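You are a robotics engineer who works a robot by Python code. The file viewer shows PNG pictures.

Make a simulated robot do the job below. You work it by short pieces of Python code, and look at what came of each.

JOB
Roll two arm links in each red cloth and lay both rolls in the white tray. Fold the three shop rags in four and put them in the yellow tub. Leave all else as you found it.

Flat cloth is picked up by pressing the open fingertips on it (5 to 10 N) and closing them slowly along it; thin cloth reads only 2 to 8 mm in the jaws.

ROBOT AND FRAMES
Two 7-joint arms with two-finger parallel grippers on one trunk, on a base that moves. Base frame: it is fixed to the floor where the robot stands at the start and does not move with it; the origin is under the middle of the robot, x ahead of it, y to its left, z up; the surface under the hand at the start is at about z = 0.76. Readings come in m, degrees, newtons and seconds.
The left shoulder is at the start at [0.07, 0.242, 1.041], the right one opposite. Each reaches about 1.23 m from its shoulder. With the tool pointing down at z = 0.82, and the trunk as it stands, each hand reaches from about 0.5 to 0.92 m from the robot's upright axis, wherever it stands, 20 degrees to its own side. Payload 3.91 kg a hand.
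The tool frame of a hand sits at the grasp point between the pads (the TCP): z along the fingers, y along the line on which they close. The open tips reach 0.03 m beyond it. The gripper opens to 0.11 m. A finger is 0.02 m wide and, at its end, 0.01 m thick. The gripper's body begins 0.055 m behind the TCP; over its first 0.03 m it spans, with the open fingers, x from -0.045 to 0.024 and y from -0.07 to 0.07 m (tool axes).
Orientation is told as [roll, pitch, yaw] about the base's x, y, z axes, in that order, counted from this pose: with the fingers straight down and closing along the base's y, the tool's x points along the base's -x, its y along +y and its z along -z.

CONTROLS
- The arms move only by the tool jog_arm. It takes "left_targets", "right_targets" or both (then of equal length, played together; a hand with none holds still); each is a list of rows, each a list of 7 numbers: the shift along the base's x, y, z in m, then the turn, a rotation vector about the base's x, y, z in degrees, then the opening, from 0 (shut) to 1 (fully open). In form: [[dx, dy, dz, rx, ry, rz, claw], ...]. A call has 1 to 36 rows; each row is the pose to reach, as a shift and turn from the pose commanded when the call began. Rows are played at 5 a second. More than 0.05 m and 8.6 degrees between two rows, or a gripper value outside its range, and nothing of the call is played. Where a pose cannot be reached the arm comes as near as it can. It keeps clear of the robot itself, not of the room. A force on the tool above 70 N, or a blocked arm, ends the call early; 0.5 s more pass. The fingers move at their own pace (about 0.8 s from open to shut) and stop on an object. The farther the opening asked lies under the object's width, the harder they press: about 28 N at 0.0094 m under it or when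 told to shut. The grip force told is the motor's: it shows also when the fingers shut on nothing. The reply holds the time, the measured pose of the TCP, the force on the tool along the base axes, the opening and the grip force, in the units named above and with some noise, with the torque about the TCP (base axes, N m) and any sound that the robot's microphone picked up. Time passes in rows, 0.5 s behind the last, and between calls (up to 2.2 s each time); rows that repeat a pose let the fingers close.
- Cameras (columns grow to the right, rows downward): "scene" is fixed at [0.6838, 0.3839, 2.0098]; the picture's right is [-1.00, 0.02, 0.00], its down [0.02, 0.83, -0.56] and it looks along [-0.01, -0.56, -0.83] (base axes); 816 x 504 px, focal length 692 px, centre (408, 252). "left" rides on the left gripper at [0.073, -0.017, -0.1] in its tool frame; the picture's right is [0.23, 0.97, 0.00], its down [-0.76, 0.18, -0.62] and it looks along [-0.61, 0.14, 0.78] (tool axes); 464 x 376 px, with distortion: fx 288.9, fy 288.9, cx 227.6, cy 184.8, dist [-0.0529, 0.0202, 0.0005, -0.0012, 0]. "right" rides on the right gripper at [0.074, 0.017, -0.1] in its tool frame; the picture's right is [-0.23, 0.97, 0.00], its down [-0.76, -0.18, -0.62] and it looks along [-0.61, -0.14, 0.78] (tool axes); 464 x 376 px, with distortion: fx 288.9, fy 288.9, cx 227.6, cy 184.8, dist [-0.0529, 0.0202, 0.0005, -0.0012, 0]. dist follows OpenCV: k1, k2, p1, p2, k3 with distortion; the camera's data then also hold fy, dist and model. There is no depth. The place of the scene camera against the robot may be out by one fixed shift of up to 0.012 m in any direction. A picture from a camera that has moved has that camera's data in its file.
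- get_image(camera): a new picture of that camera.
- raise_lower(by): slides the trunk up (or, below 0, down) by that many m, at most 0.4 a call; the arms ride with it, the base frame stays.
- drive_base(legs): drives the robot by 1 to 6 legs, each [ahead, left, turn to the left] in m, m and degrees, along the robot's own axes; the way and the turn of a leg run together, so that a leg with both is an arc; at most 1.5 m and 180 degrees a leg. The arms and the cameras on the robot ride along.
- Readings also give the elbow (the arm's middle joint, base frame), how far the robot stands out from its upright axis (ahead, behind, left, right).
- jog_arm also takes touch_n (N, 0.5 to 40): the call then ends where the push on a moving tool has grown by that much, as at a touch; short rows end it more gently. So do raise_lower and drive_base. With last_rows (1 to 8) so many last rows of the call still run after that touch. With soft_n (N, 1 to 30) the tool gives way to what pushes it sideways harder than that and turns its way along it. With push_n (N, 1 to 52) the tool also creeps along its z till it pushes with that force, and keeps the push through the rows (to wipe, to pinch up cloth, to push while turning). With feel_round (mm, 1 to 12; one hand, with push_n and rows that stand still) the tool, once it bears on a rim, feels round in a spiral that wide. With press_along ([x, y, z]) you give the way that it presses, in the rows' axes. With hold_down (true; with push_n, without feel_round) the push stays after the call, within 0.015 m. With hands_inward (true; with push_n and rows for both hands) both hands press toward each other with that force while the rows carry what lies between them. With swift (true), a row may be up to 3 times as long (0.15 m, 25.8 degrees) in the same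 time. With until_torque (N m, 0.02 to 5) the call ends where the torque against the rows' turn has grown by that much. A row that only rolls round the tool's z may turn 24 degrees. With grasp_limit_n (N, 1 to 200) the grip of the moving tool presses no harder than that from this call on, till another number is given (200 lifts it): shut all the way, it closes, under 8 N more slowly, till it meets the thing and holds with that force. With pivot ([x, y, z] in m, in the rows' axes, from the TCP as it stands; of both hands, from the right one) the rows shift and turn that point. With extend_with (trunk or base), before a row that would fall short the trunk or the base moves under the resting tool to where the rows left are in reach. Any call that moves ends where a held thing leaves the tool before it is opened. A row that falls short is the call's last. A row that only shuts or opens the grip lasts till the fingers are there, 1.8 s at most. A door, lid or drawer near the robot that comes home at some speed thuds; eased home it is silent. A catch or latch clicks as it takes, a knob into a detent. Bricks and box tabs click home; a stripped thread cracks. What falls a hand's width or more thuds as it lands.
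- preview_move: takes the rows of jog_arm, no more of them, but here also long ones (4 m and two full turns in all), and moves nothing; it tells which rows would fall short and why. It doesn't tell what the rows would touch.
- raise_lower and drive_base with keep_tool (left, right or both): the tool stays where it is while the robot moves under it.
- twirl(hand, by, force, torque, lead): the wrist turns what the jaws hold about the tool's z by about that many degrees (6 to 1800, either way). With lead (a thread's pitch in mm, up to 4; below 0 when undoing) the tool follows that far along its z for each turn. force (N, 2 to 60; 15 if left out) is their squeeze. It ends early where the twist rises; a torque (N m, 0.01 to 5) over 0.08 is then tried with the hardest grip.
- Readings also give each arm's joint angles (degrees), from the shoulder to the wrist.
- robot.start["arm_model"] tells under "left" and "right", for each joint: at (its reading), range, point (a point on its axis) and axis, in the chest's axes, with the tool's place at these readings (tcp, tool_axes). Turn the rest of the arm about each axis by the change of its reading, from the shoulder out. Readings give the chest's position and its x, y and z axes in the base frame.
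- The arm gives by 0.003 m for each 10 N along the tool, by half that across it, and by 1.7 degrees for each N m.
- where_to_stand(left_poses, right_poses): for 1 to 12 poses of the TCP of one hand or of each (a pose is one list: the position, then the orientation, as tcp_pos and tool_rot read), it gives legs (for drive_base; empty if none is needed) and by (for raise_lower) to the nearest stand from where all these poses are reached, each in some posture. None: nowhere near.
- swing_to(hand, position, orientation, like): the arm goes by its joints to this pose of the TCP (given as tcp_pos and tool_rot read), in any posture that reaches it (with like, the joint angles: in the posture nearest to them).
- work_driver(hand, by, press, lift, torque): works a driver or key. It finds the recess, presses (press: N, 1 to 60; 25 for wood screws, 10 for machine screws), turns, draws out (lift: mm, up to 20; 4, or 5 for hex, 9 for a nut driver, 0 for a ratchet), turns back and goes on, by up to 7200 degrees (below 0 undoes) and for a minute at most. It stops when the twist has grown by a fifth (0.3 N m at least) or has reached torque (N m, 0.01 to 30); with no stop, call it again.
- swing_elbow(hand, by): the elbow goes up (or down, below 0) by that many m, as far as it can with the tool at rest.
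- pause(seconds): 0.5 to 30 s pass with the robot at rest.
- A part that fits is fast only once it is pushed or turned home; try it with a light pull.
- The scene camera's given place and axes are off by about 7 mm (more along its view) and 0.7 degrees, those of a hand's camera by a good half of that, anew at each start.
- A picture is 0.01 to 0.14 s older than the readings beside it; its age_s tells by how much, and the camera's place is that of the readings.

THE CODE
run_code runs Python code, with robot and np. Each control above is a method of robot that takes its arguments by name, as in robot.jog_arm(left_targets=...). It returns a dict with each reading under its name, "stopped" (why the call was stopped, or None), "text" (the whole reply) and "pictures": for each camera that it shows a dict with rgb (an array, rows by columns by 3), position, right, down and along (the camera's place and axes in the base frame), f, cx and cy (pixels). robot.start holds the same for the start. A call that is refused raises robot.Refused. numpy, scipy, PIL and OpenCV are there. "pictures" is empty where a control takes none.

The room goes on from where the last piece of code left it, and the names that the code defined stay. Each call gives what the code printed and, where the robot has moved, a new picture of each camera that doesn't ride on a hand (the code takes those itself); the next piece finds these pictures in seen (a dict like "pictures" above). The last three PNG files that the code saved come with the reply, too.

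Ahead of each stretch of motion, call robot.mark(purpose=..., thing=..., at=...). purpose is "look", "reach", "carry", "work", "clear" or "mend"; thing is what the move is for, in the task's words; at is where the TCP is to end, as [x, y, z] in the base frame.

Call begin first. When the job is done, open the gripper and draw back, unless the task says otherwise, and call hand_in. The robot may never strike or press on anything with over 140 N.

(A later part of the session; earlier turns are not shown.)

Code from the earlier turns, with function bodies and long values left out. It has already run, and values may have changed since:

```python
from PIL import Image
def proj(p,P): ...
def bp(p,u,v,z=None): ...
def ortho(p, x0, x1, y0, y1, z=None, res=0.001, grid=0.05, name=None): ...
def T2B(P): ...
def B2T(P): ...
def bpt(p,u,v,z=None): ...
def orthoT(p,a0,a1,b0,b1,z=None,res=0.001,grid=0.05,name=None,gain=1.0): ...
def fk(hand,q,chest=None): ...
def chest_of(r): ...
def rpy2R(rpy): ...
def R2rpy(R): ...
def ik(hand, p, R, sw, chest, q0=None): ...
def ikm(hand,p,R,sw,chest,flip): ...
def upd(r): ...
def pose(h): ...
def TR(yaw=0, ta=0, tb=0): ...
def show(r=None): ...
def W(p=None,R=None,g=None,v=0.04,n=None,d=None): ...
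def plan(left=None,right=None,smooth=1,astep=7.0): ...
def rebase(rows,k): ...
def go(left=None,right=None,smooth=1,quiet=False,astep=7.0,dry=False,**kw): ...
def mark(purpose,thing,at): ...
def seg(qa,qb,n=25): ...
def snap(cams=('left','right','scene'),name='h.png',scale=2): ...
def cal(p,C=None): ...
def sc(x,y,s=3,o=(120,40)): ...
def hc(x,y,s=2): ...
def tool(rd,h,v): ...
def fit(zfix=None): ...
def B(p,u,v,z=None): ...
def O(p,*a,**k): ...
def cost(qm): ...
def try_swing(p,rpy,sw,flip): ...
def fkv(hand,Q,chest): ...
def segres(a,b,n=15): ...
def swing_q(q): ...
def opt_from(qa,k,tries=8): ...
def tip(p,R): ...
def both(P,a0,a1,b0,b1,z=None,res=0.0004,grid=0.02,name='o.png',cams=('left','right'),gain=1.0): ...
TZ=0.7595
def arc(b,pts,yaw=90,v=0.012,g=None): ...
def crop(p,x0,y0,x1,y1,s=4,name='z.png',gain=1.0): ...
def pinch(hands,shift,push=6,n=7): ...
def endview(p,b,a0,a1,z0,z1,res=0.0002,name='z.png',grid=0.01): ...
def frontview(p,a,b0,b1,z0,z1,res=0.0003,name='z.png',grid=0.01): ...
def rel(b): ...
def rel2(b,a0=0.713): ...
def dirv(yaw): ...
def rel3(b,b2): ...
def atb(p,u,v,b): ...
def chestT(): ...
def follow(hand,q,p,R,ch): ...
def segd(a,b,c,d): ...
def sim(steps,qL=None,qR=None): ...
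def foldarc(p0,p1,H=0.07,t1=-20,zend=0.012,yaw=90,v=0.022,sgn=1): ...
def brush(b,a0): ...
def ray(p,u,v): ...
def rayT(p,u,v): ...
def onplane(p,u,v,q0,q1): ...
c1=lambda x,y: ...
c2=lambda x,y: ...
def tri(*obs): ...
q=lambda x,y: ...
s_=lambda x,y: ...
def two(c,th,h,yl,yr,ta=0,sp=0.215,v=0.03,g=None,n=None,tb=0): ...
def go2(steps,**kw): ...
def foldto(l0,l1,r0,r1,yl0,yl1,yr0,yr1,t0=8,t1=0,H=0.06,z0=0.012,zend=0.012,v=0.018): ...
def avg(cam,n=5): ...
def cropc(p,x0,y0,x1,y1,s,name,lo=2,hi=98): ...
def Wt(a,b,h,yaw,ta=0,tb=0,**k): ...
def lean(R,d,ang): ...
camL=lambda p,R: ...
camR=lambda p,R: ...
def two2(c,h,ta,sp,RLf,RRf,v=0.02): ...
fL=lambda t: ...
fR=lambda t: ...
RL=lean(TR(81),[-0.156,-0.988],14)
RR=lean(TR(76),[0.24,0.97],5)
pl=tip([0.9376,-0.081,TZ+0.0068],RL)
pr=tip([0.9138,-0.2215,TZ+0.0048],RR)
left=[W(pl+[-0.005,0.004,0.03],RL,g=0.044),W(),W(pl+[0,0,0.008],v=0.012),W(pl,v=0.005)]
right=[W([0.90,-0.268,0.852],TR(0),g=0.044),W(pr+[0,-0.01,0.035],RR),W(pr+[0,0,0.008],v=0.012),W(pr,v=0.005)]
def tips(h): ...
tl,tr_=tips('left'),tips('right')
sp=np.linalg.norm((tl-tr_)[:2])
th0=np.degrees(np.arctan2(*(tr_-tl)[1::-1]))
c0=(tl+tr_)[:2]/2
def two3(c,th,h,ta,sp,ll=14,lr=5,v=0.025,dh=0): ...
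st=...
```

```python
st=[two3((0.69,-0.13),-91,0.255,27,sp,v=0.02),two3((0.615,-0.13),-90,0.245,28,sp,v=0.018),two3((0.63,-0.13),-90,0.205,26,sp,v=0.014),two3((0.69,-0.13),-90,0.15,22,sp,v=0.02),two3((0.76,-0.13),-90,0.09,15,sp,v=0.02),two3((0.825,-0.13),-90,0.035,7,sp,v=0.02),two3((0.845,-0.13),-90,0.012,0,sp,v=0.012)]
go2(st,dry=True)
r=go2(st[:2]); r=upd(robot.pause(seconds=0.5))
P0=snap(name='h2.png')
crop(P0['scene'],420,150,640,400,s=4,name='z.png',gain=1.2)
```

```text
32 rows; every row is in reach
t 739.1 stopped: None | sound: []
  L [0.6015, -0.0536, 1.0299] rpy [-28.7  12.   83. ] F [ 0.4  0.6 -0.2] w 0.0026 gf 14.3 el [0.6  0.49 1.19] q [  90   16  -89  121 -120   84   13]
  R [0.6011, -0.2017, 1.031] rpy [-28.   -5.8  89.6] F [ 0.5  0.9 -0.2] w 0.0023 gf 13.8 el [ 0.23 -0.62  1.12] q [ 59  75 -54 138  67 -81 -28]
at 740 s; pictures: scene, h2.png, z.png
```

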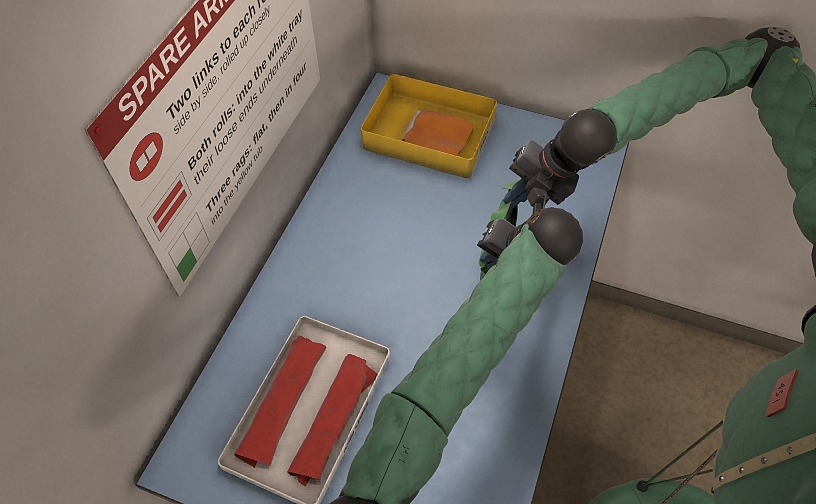

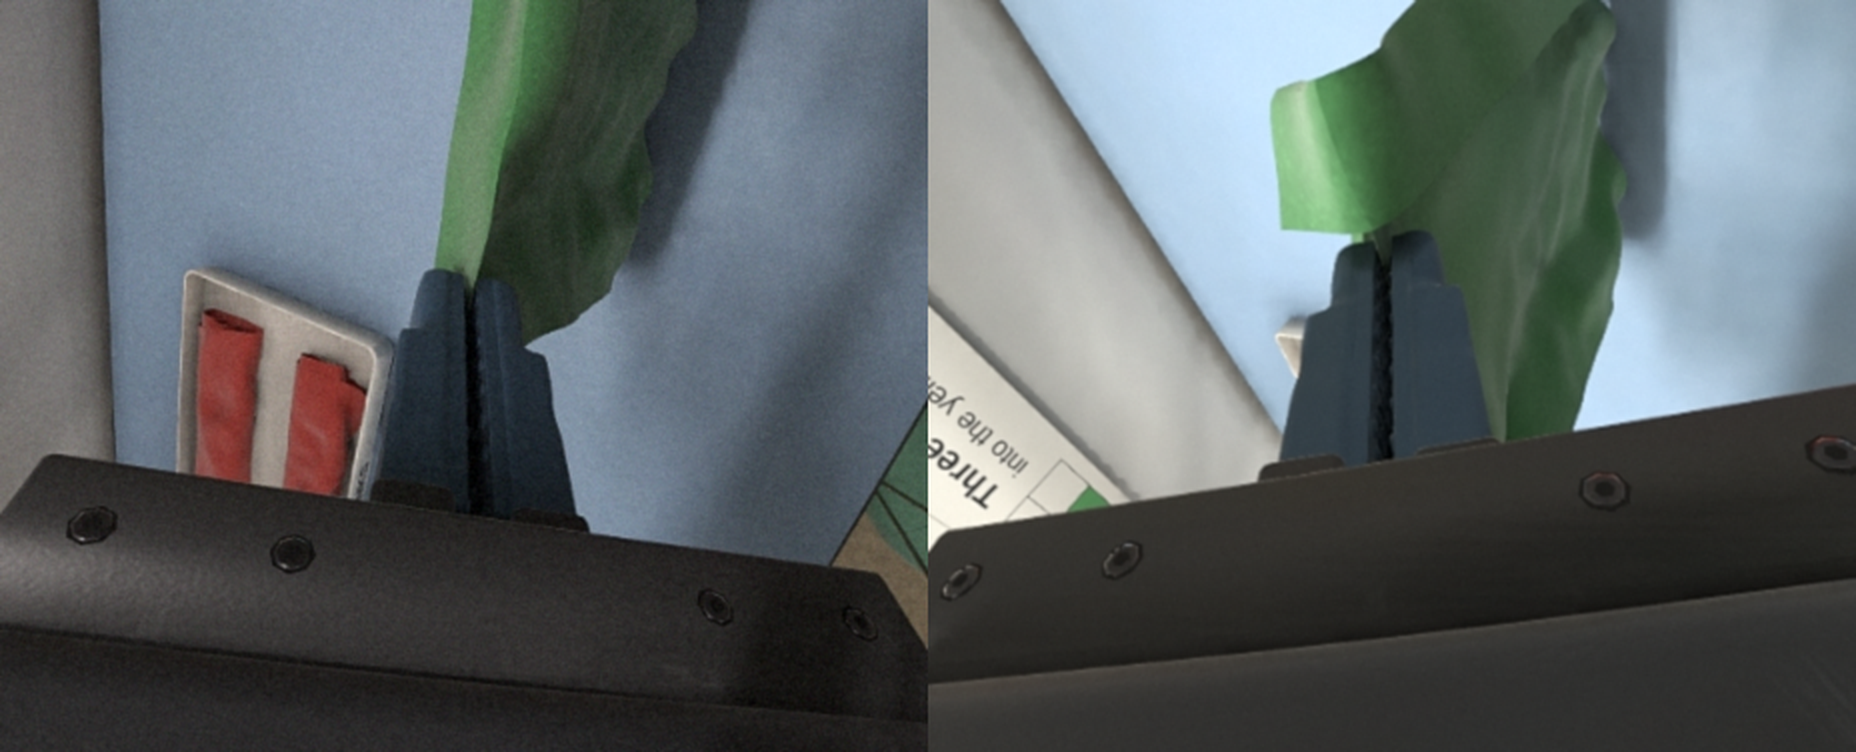

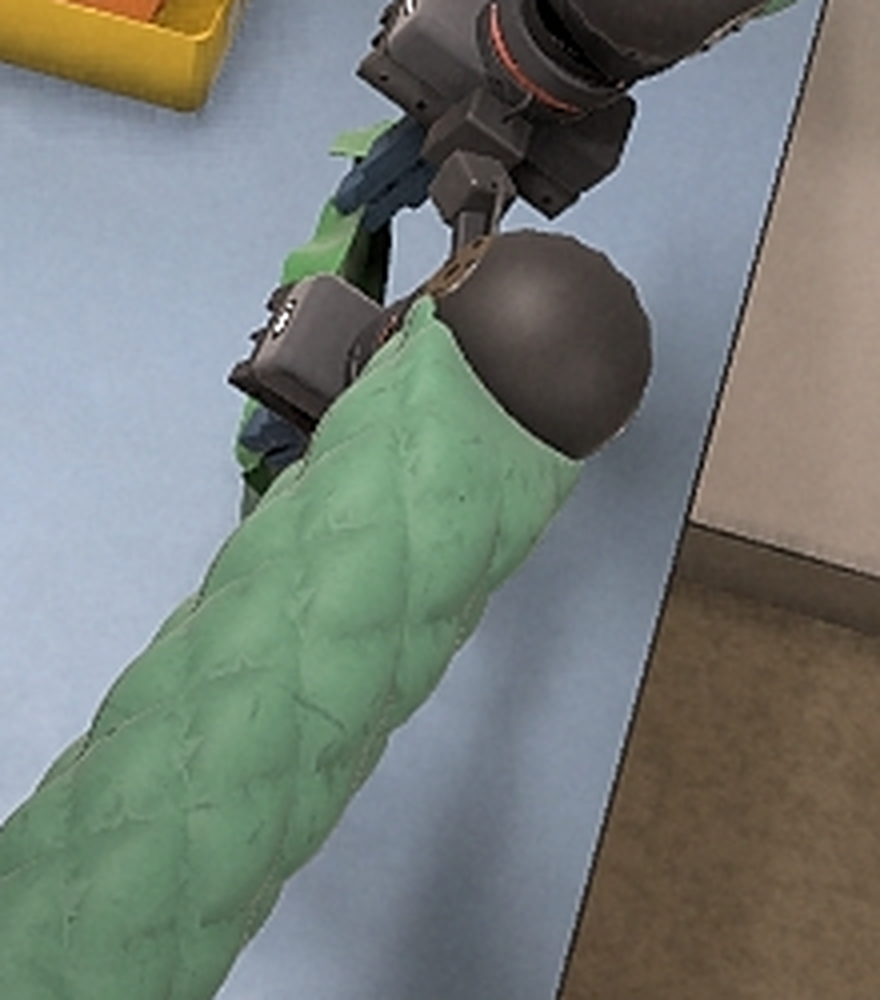

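```python
import inspect
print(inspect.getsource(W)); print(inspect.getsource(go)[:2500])
P=snap(name='h.png')
S=avg('scene',5)
Image.fromarray(S['rgb']).resize((1632,1008),Image.LANCZOS).save('s.png')
show()
```

```text
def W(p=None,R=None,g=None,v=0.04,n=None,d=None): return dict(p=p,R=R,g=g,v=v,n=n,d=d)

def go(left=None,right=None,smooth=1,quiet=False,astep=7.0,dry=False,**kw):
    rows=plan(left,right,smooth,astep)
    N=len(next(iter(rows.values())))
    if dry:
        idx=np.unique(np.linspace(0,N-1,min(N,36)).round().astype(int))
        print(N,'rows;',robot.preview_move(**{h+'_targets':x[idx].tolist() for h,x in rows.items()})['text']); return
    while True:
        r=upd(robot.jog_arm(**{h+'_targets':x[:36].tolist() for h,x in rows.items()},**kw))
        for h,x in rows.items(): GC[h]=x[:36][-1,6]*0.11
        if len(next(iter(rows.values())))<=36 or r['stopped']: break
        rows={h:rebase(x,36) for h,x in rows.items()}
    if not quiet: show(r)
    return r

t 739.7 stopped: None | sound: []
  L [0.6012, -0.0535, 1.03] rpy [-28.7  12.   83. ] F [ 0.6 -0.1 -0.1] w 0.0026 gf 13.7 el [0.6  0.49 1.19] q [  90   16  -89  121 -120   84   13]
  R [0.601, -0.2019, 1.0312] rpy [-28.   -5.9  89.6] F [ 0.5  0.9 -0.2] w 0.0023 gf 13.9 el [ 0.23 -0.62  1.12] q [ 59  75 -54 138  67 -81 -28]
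at 741 s; pictures: h.png, s.png
```

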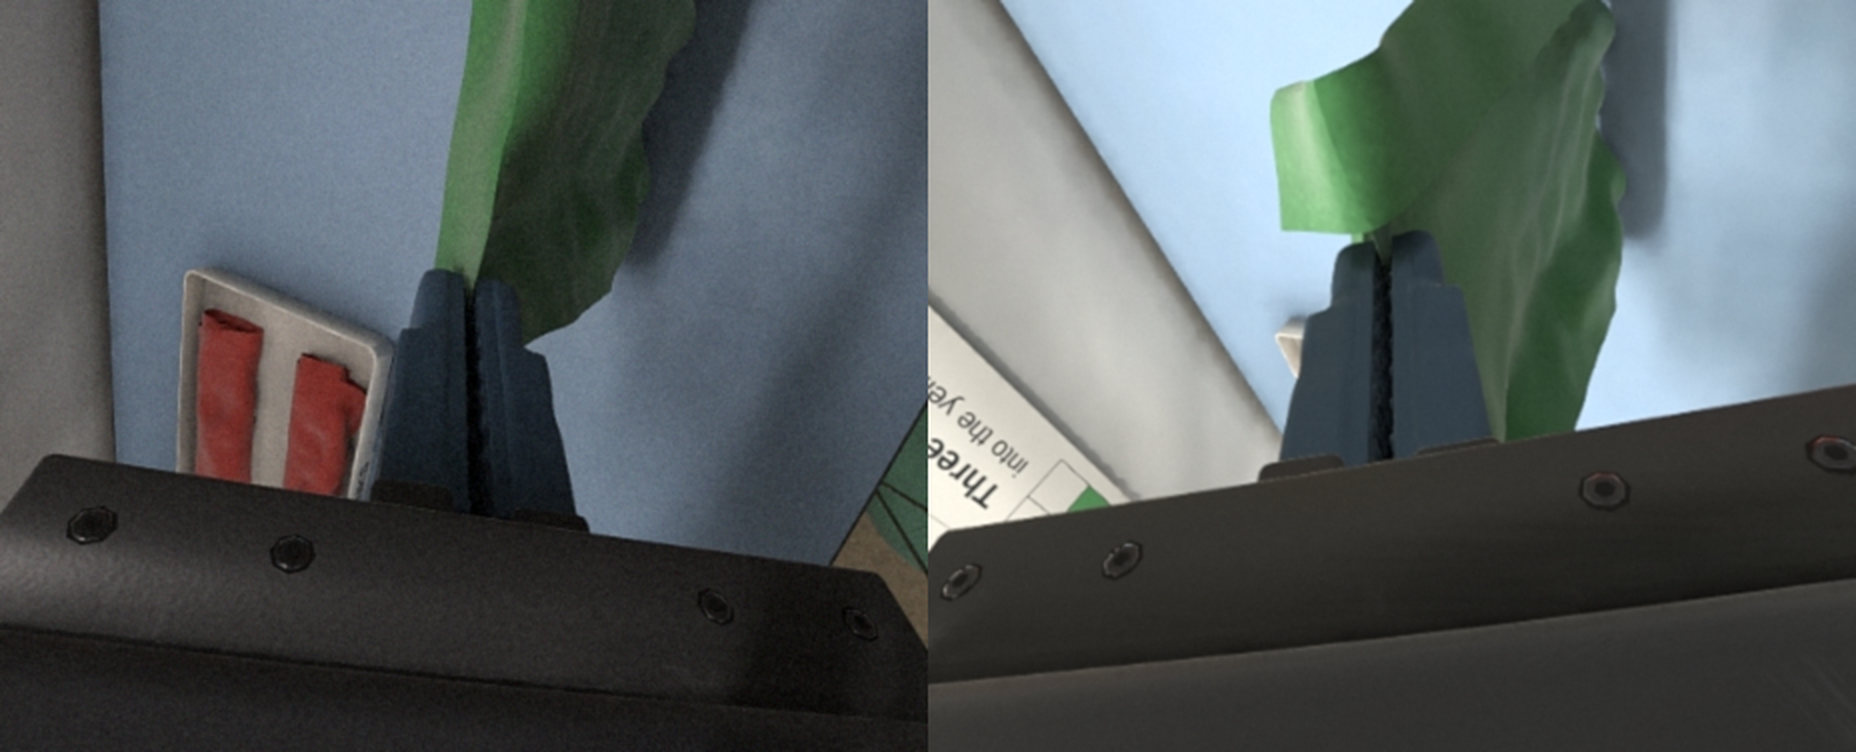

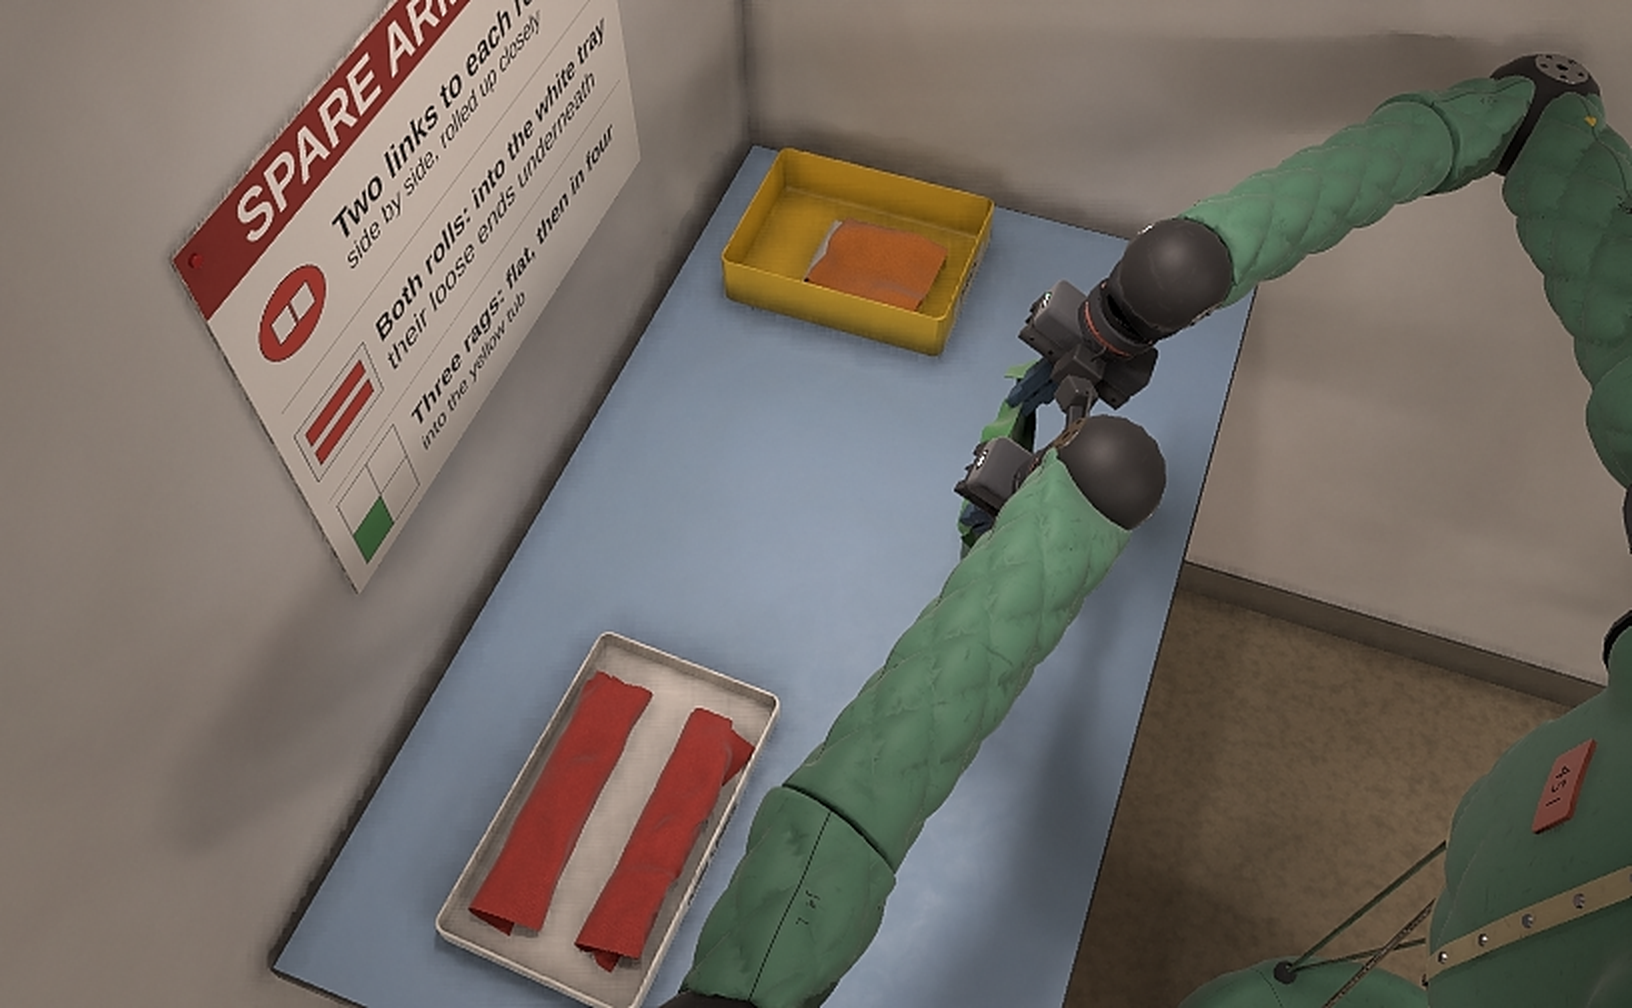

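```python
mark('work','green shop rag: lay it flat',[0.845,-0.13,0.80])
go2(st[2:])
P=snap(name='h.png')
both(P,0.52,0.92,-0.36,0.04,z=TZ+0.003,res=0.0005,name='o.png')
```

```text
t 745.8 stopped: None | sound: []
  L [0.8446, -0.0535, 0.8007] rpy [-0.1 14.  90.3] F [ 0.4 -0.2 -0.2] w 0.0026 gf 14.5 el [0.59 0.43 1.06] q [ 76  10 -90  74 -98  71 -26]
  R [0.8444, -0.2011, 0.8027] rpy [-0.2 -5.2 87.4] F [0.9 0.6 2.8] w 0.0023 gf 13.8 el [ 0.41 -0.49  1.  ] q [ 59  48 -64  89  73 -88 -51]
at 746 s; pictures: scene, h.png, o.png
```

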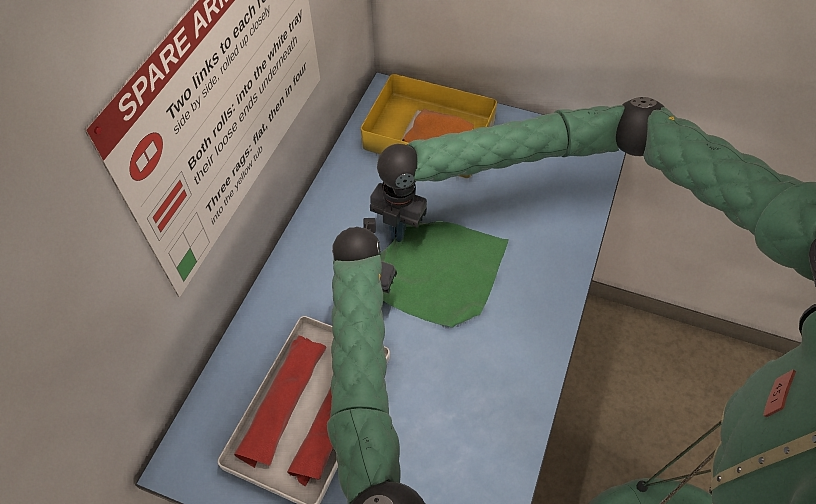

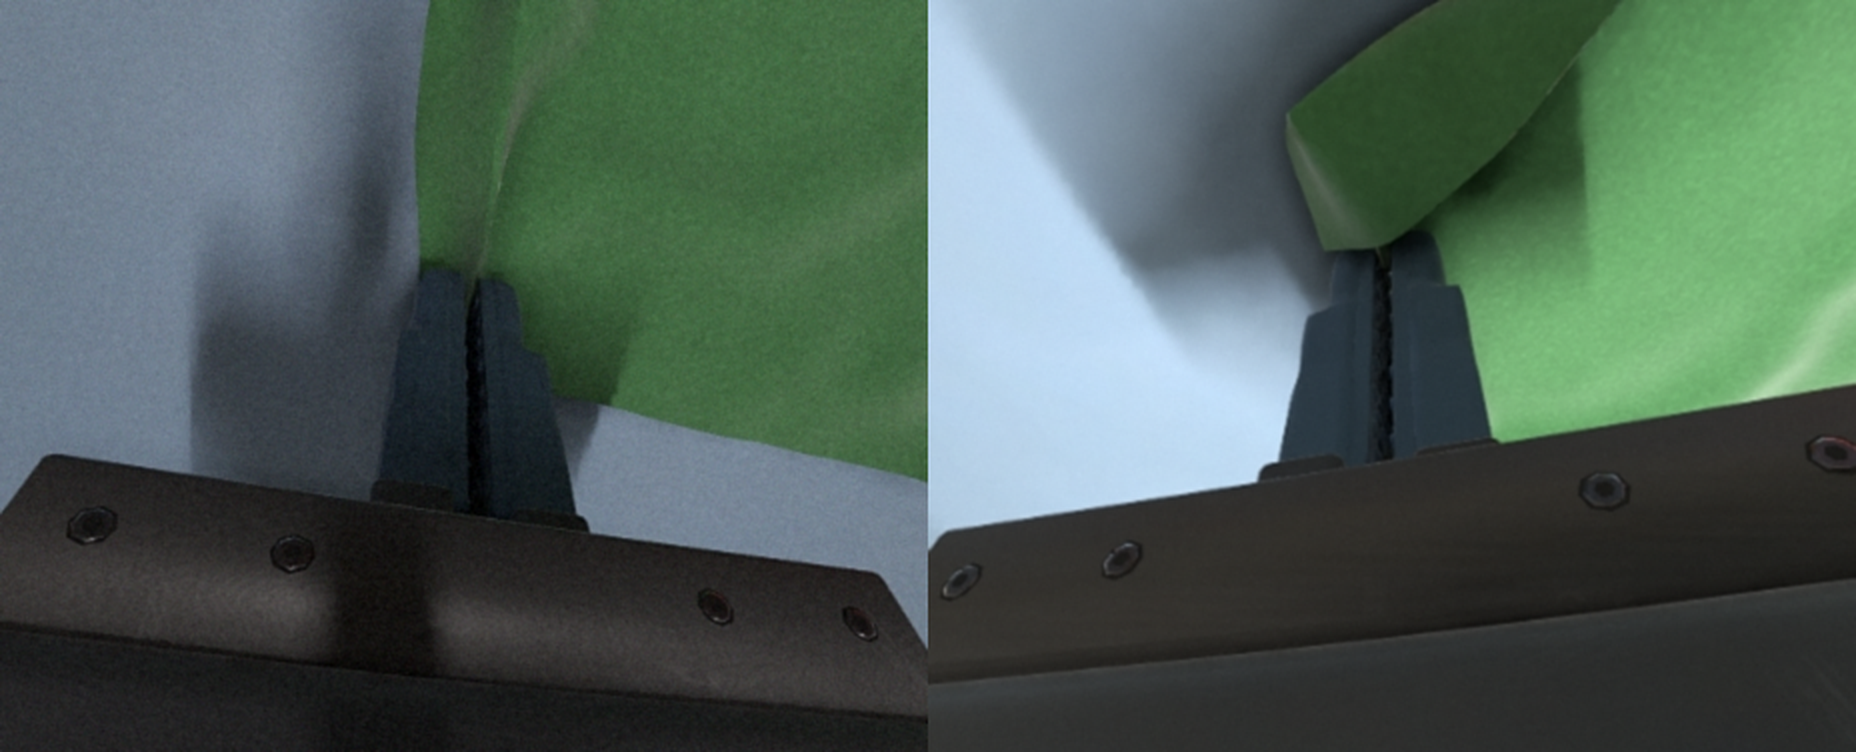

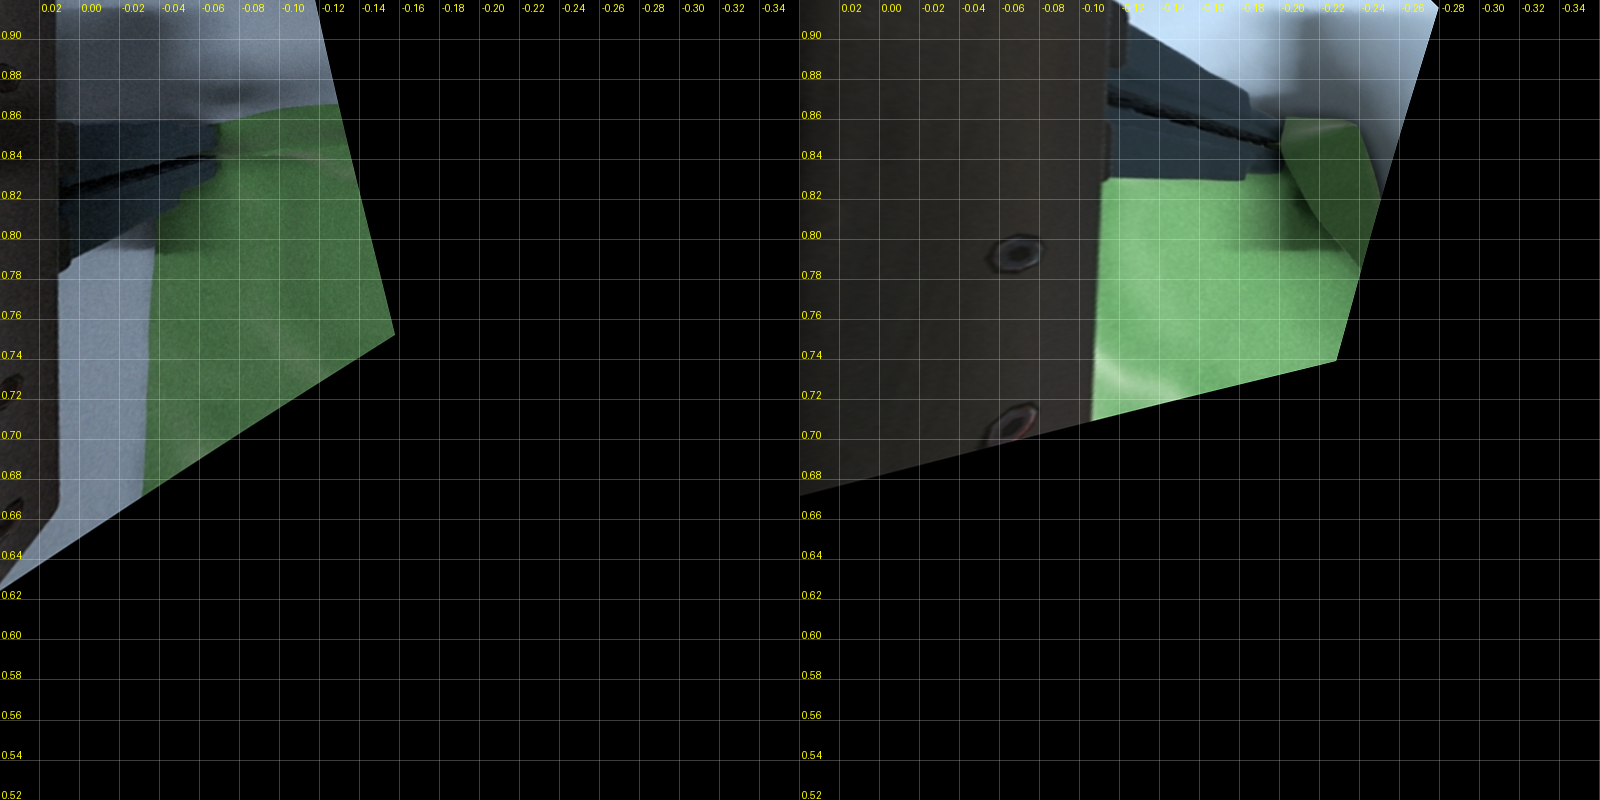

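```python
S=avg('scene',8)
O(S,0.52,0.92,-0.36,0.04,z=TZ+0.003,res=0.0004,grid=0.02,gain=1.5).save('o.png')
crop(S,360,195,530,345,s=7,name='z.png',gain=1.6)
cropc(S,360,195,530,345,7,'z2.png')
```

```text
at 746 s; pictures: o.png, z.png, z2.png
```

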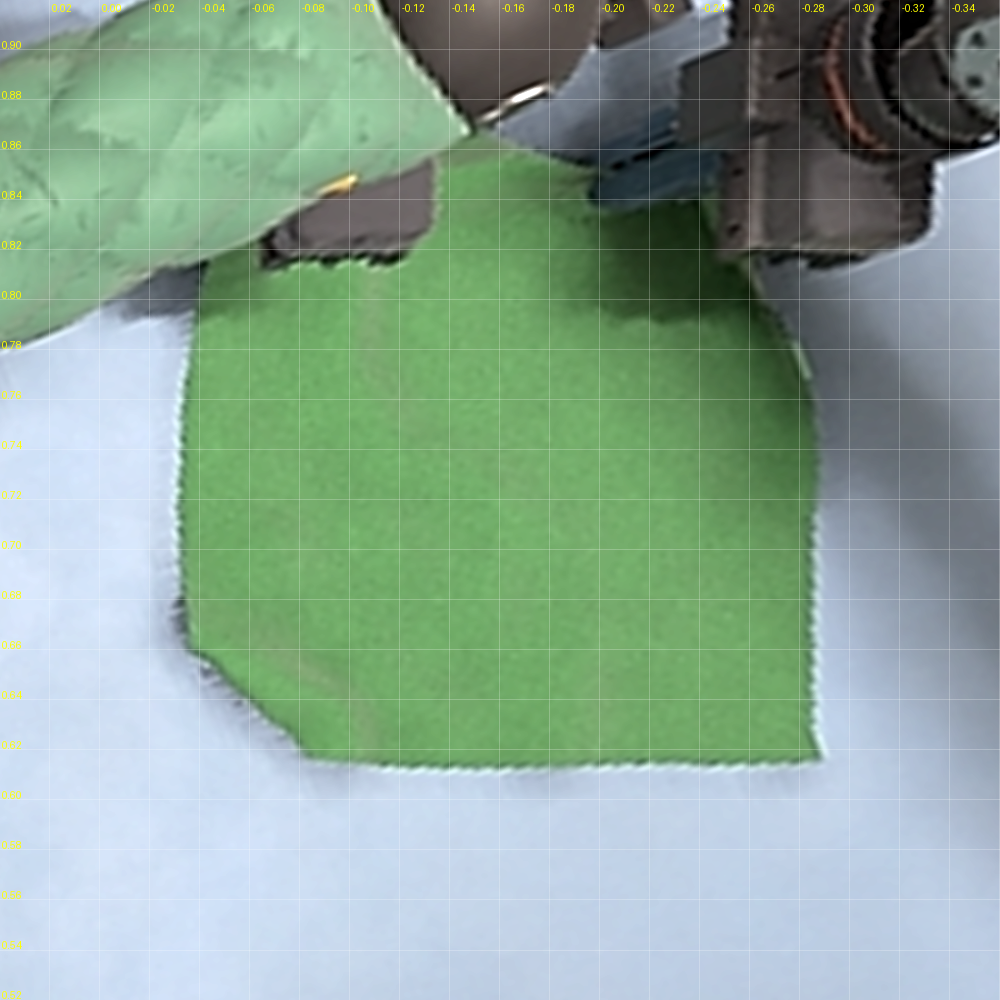

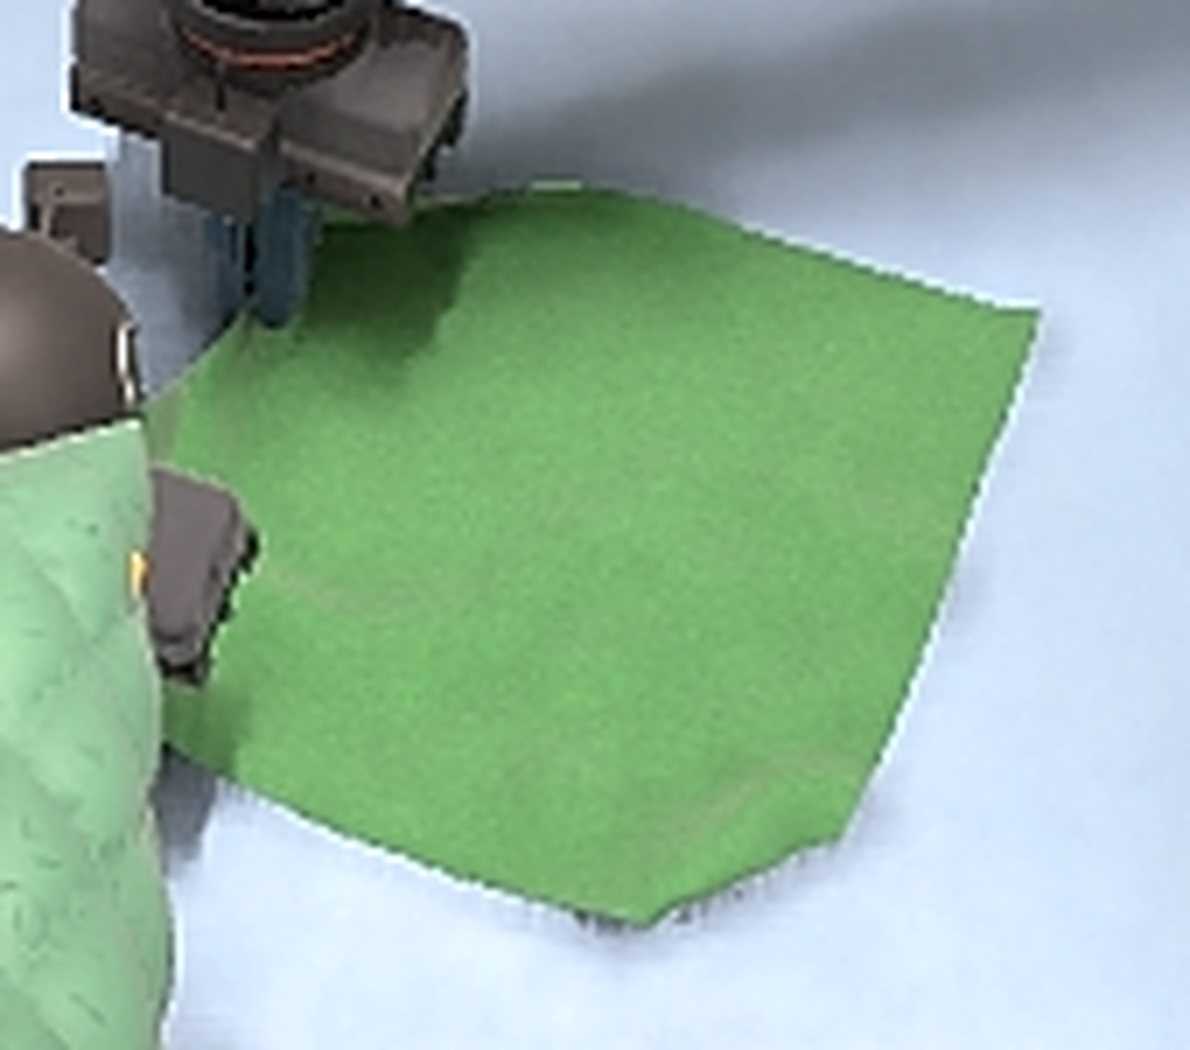

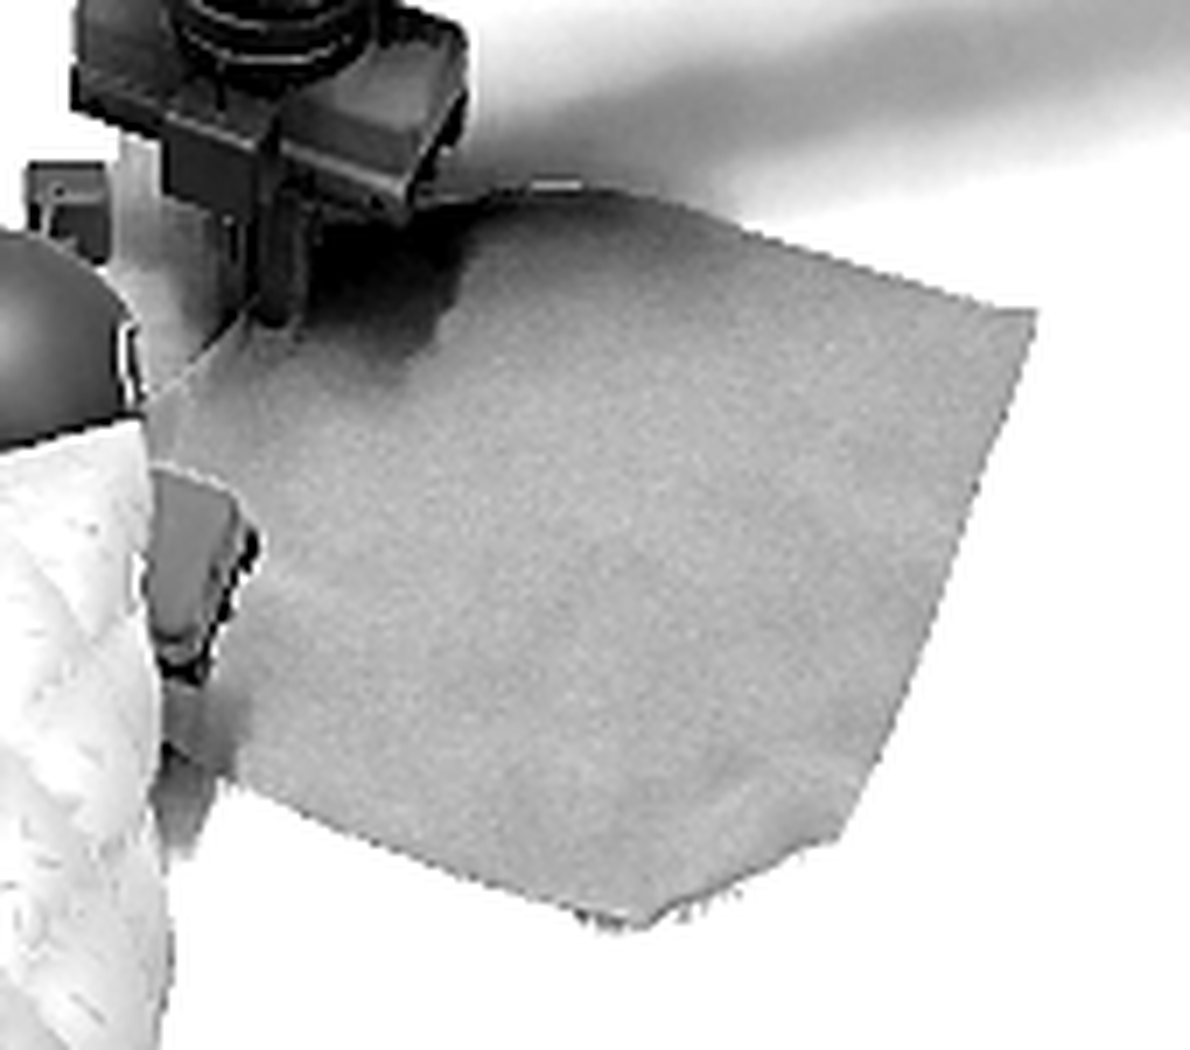

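```python
mark('work','green shop rag: open its far right corner',[0.86,-0.215,0.83])
p,R=pose('right')
R0=TR(88)
t=tips('right'); print(t)
go(right=[W([t[0],t[1],0.7948],R0,v=0.008)],quiet=True)
go(right=[W(n=2),W(d=[0.013,0,0],g=0.03,n=8),W(n=1)],smooth=0,push_n=3)
P0=snap(('right',),name='h0.png')
go(right=[W(d=[0,0,0.012],v=0.008)])
P=snap(name='h.png')
```

```text
[ 0.845 -0.198  0.773]
t 749.2 stopped: None | sound: []
  L [0.8448, -0.0535, 0.8006] rpy [-0.1 14.  90.3] F [ 0.7 -0.1 -0.2] w 0.0026 gf 14.0 el [0.59 0.43 1.06] q [ 76  10 -90  74 -98  71 -26]
  R [0.8578, -0.1987, 0.7933] rpy [ 0.6  0.3 87.6] F [-0.4  0.4  3.7] w 0.0304 gf 0.5 el [ 0.43 -0.47  1.  ] q [ 61  45 -66  86  69 -91 -50]
t 750.3 stopped: None | sound: []
  L [0.8449, -0.0536, 0.8006] rpy [-0.1 14.  90.3] F [ 0.2 -0.3 -0.4] w 0.0026 gf 13.7 el [0.59 0.43 1.06] q [ 76  10 -90  74 -98  71 -26]
  R [0.8586, -0.1984, 0.805] rpy [ 0.5  0.3 87.8] F [0.7 0.6 0. ] w 0.0304 gf 0.0 el [ 0.43 -0.47  1.01] q [ 61  45 -66  87  70 -92 -50]
at 750 s; pictures: scene, h0.png, h.png
```

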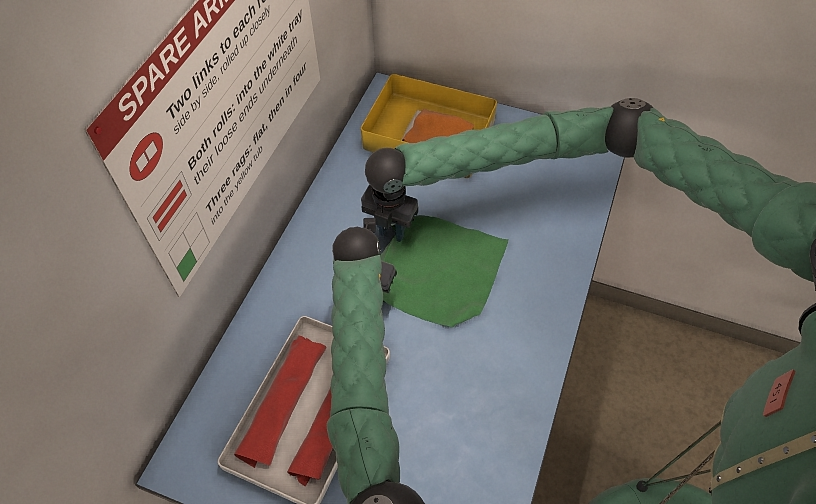

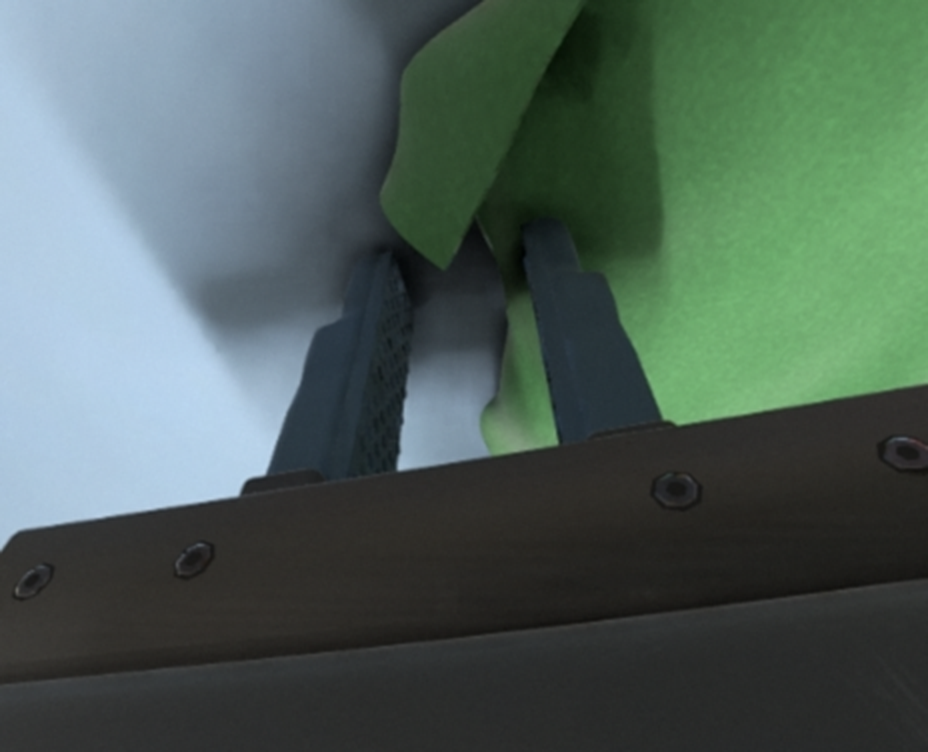

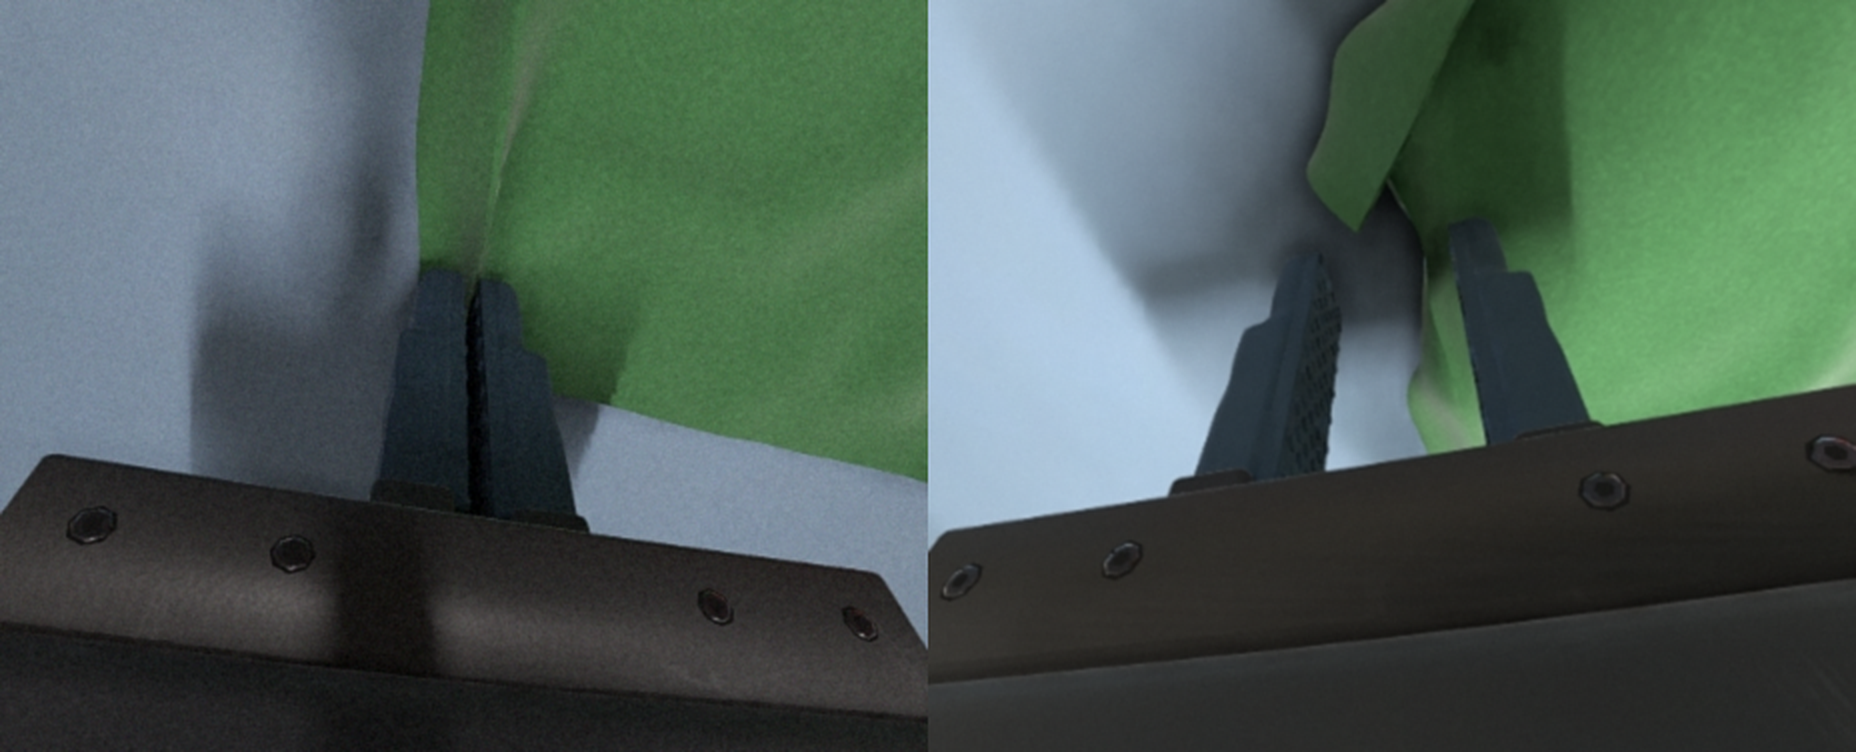

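```python
r0=cal(P0['right']); r1=cal(P['right'])
print('corner',tri((r0,*hc(444,268)),(r1,*hc(1357,231))))
print('bend1',tri((r0,*hc(381,197)),(r1,*hc(1308,170))))
print('bend2',tri((r0,*hc(403,72)),(r1,*hc(1335,55))))
S=avg('scene',8)
crop(S,365,195,465,275,s=10,name='z.png',gain=1.8)
for h in (0.0,0.01,0.02,0.03,0.04):
    print(h,[B(P['right'],*hc(*q),z=TZ+h)[:2].round(3).tolist() for q in [(1357,231),(1308,170),(1335,55),(1470,2),(1388,180),(1424,260)]])
```

```text
corner (array([ 0.856, -0.232,  0.074]), np.float64(0.0014))
bend1 (array([ 0.866, -0.232,  0.044]), np.float64(0.001))
bend2 (array([ 0.858, -0.246,  0.033]), np.float64(0.0004))
0.0 [[0.866, -0.205], [0.873, -0.224], [0.858, -0.246], [0.827, -0.248], [0.855, -0.216], [0.851, -0.191]]
0.01 [[0.864, -0.209], [0.871, -0.226], [0.857, -0.248], [0.828, -0.249], [0.854, -0.219], [0.85, -0.197]]
0.02 [[0.863, -0.213], [0.869, -0.229], [0.856, -0.249], [0.829, -0.251], [0.853, -0.223], [0.85, -0.202]]
0.03 [[0.861, -0.217], [0.867, -0.232], [0.855, -0.25], [0.83, -0.252], [0.852, -0.226], [0.849, -0.207]]
0.04 [[0.859, -0.221], [0.864, -0.235], [0.854, -0.252], [0.831, -0.253], [0.851, -0.229], [0.849, -0.212]]
at 750 s; pictures: z.png
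```

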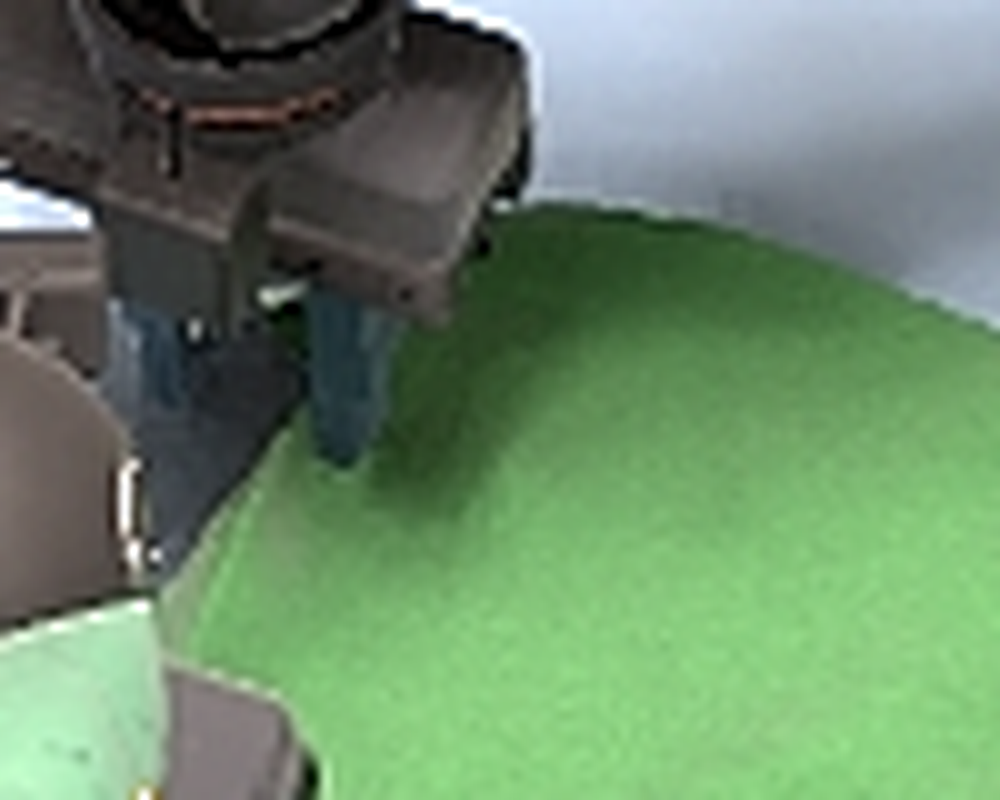

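```python
mark('work','green shop rag: smooth its far right corner open',[0.828,-0.275,0.802])
R0=TR(88)
go(right=[W([0.832,-0.205,0.8045],R0,g=0.026,v=0.012),W([0.829,-0.24,0.8025],R0,g=0.026,v=0.012),W([0.829,-0.274,0.8025],R0,g=0.044,v=0.010)])
P=snap(name='h.png')
both(P,0.74,0.92,-0.34,-0.16,z=TZ+0.003,res=0.0003,name='o.png',cams=('right',))
```

```text
t 753.0 stopped: None | sound: []
  L [0.8448, -0.0536, 0.8006] rpy [-0.1 14.  90.3] F [ 0.8 -0.  -0.1] w 0.0026 gf 14.0 el [0.59 0.43 1.06] q [ 76  10 -90  74 -98  71 -26]
  R [0.8286, -0.274, 0.8022] rpy [-0.1 -0.3 88.2] F [ 0.5  0.7 -0.1] w 0.0442 gf 0.0 el [ 0.38 -0.52  1.02] q [ 58  52 -64  90  71 -89 -55]
at 753 s; pictures: scene, h.png, o.png
```

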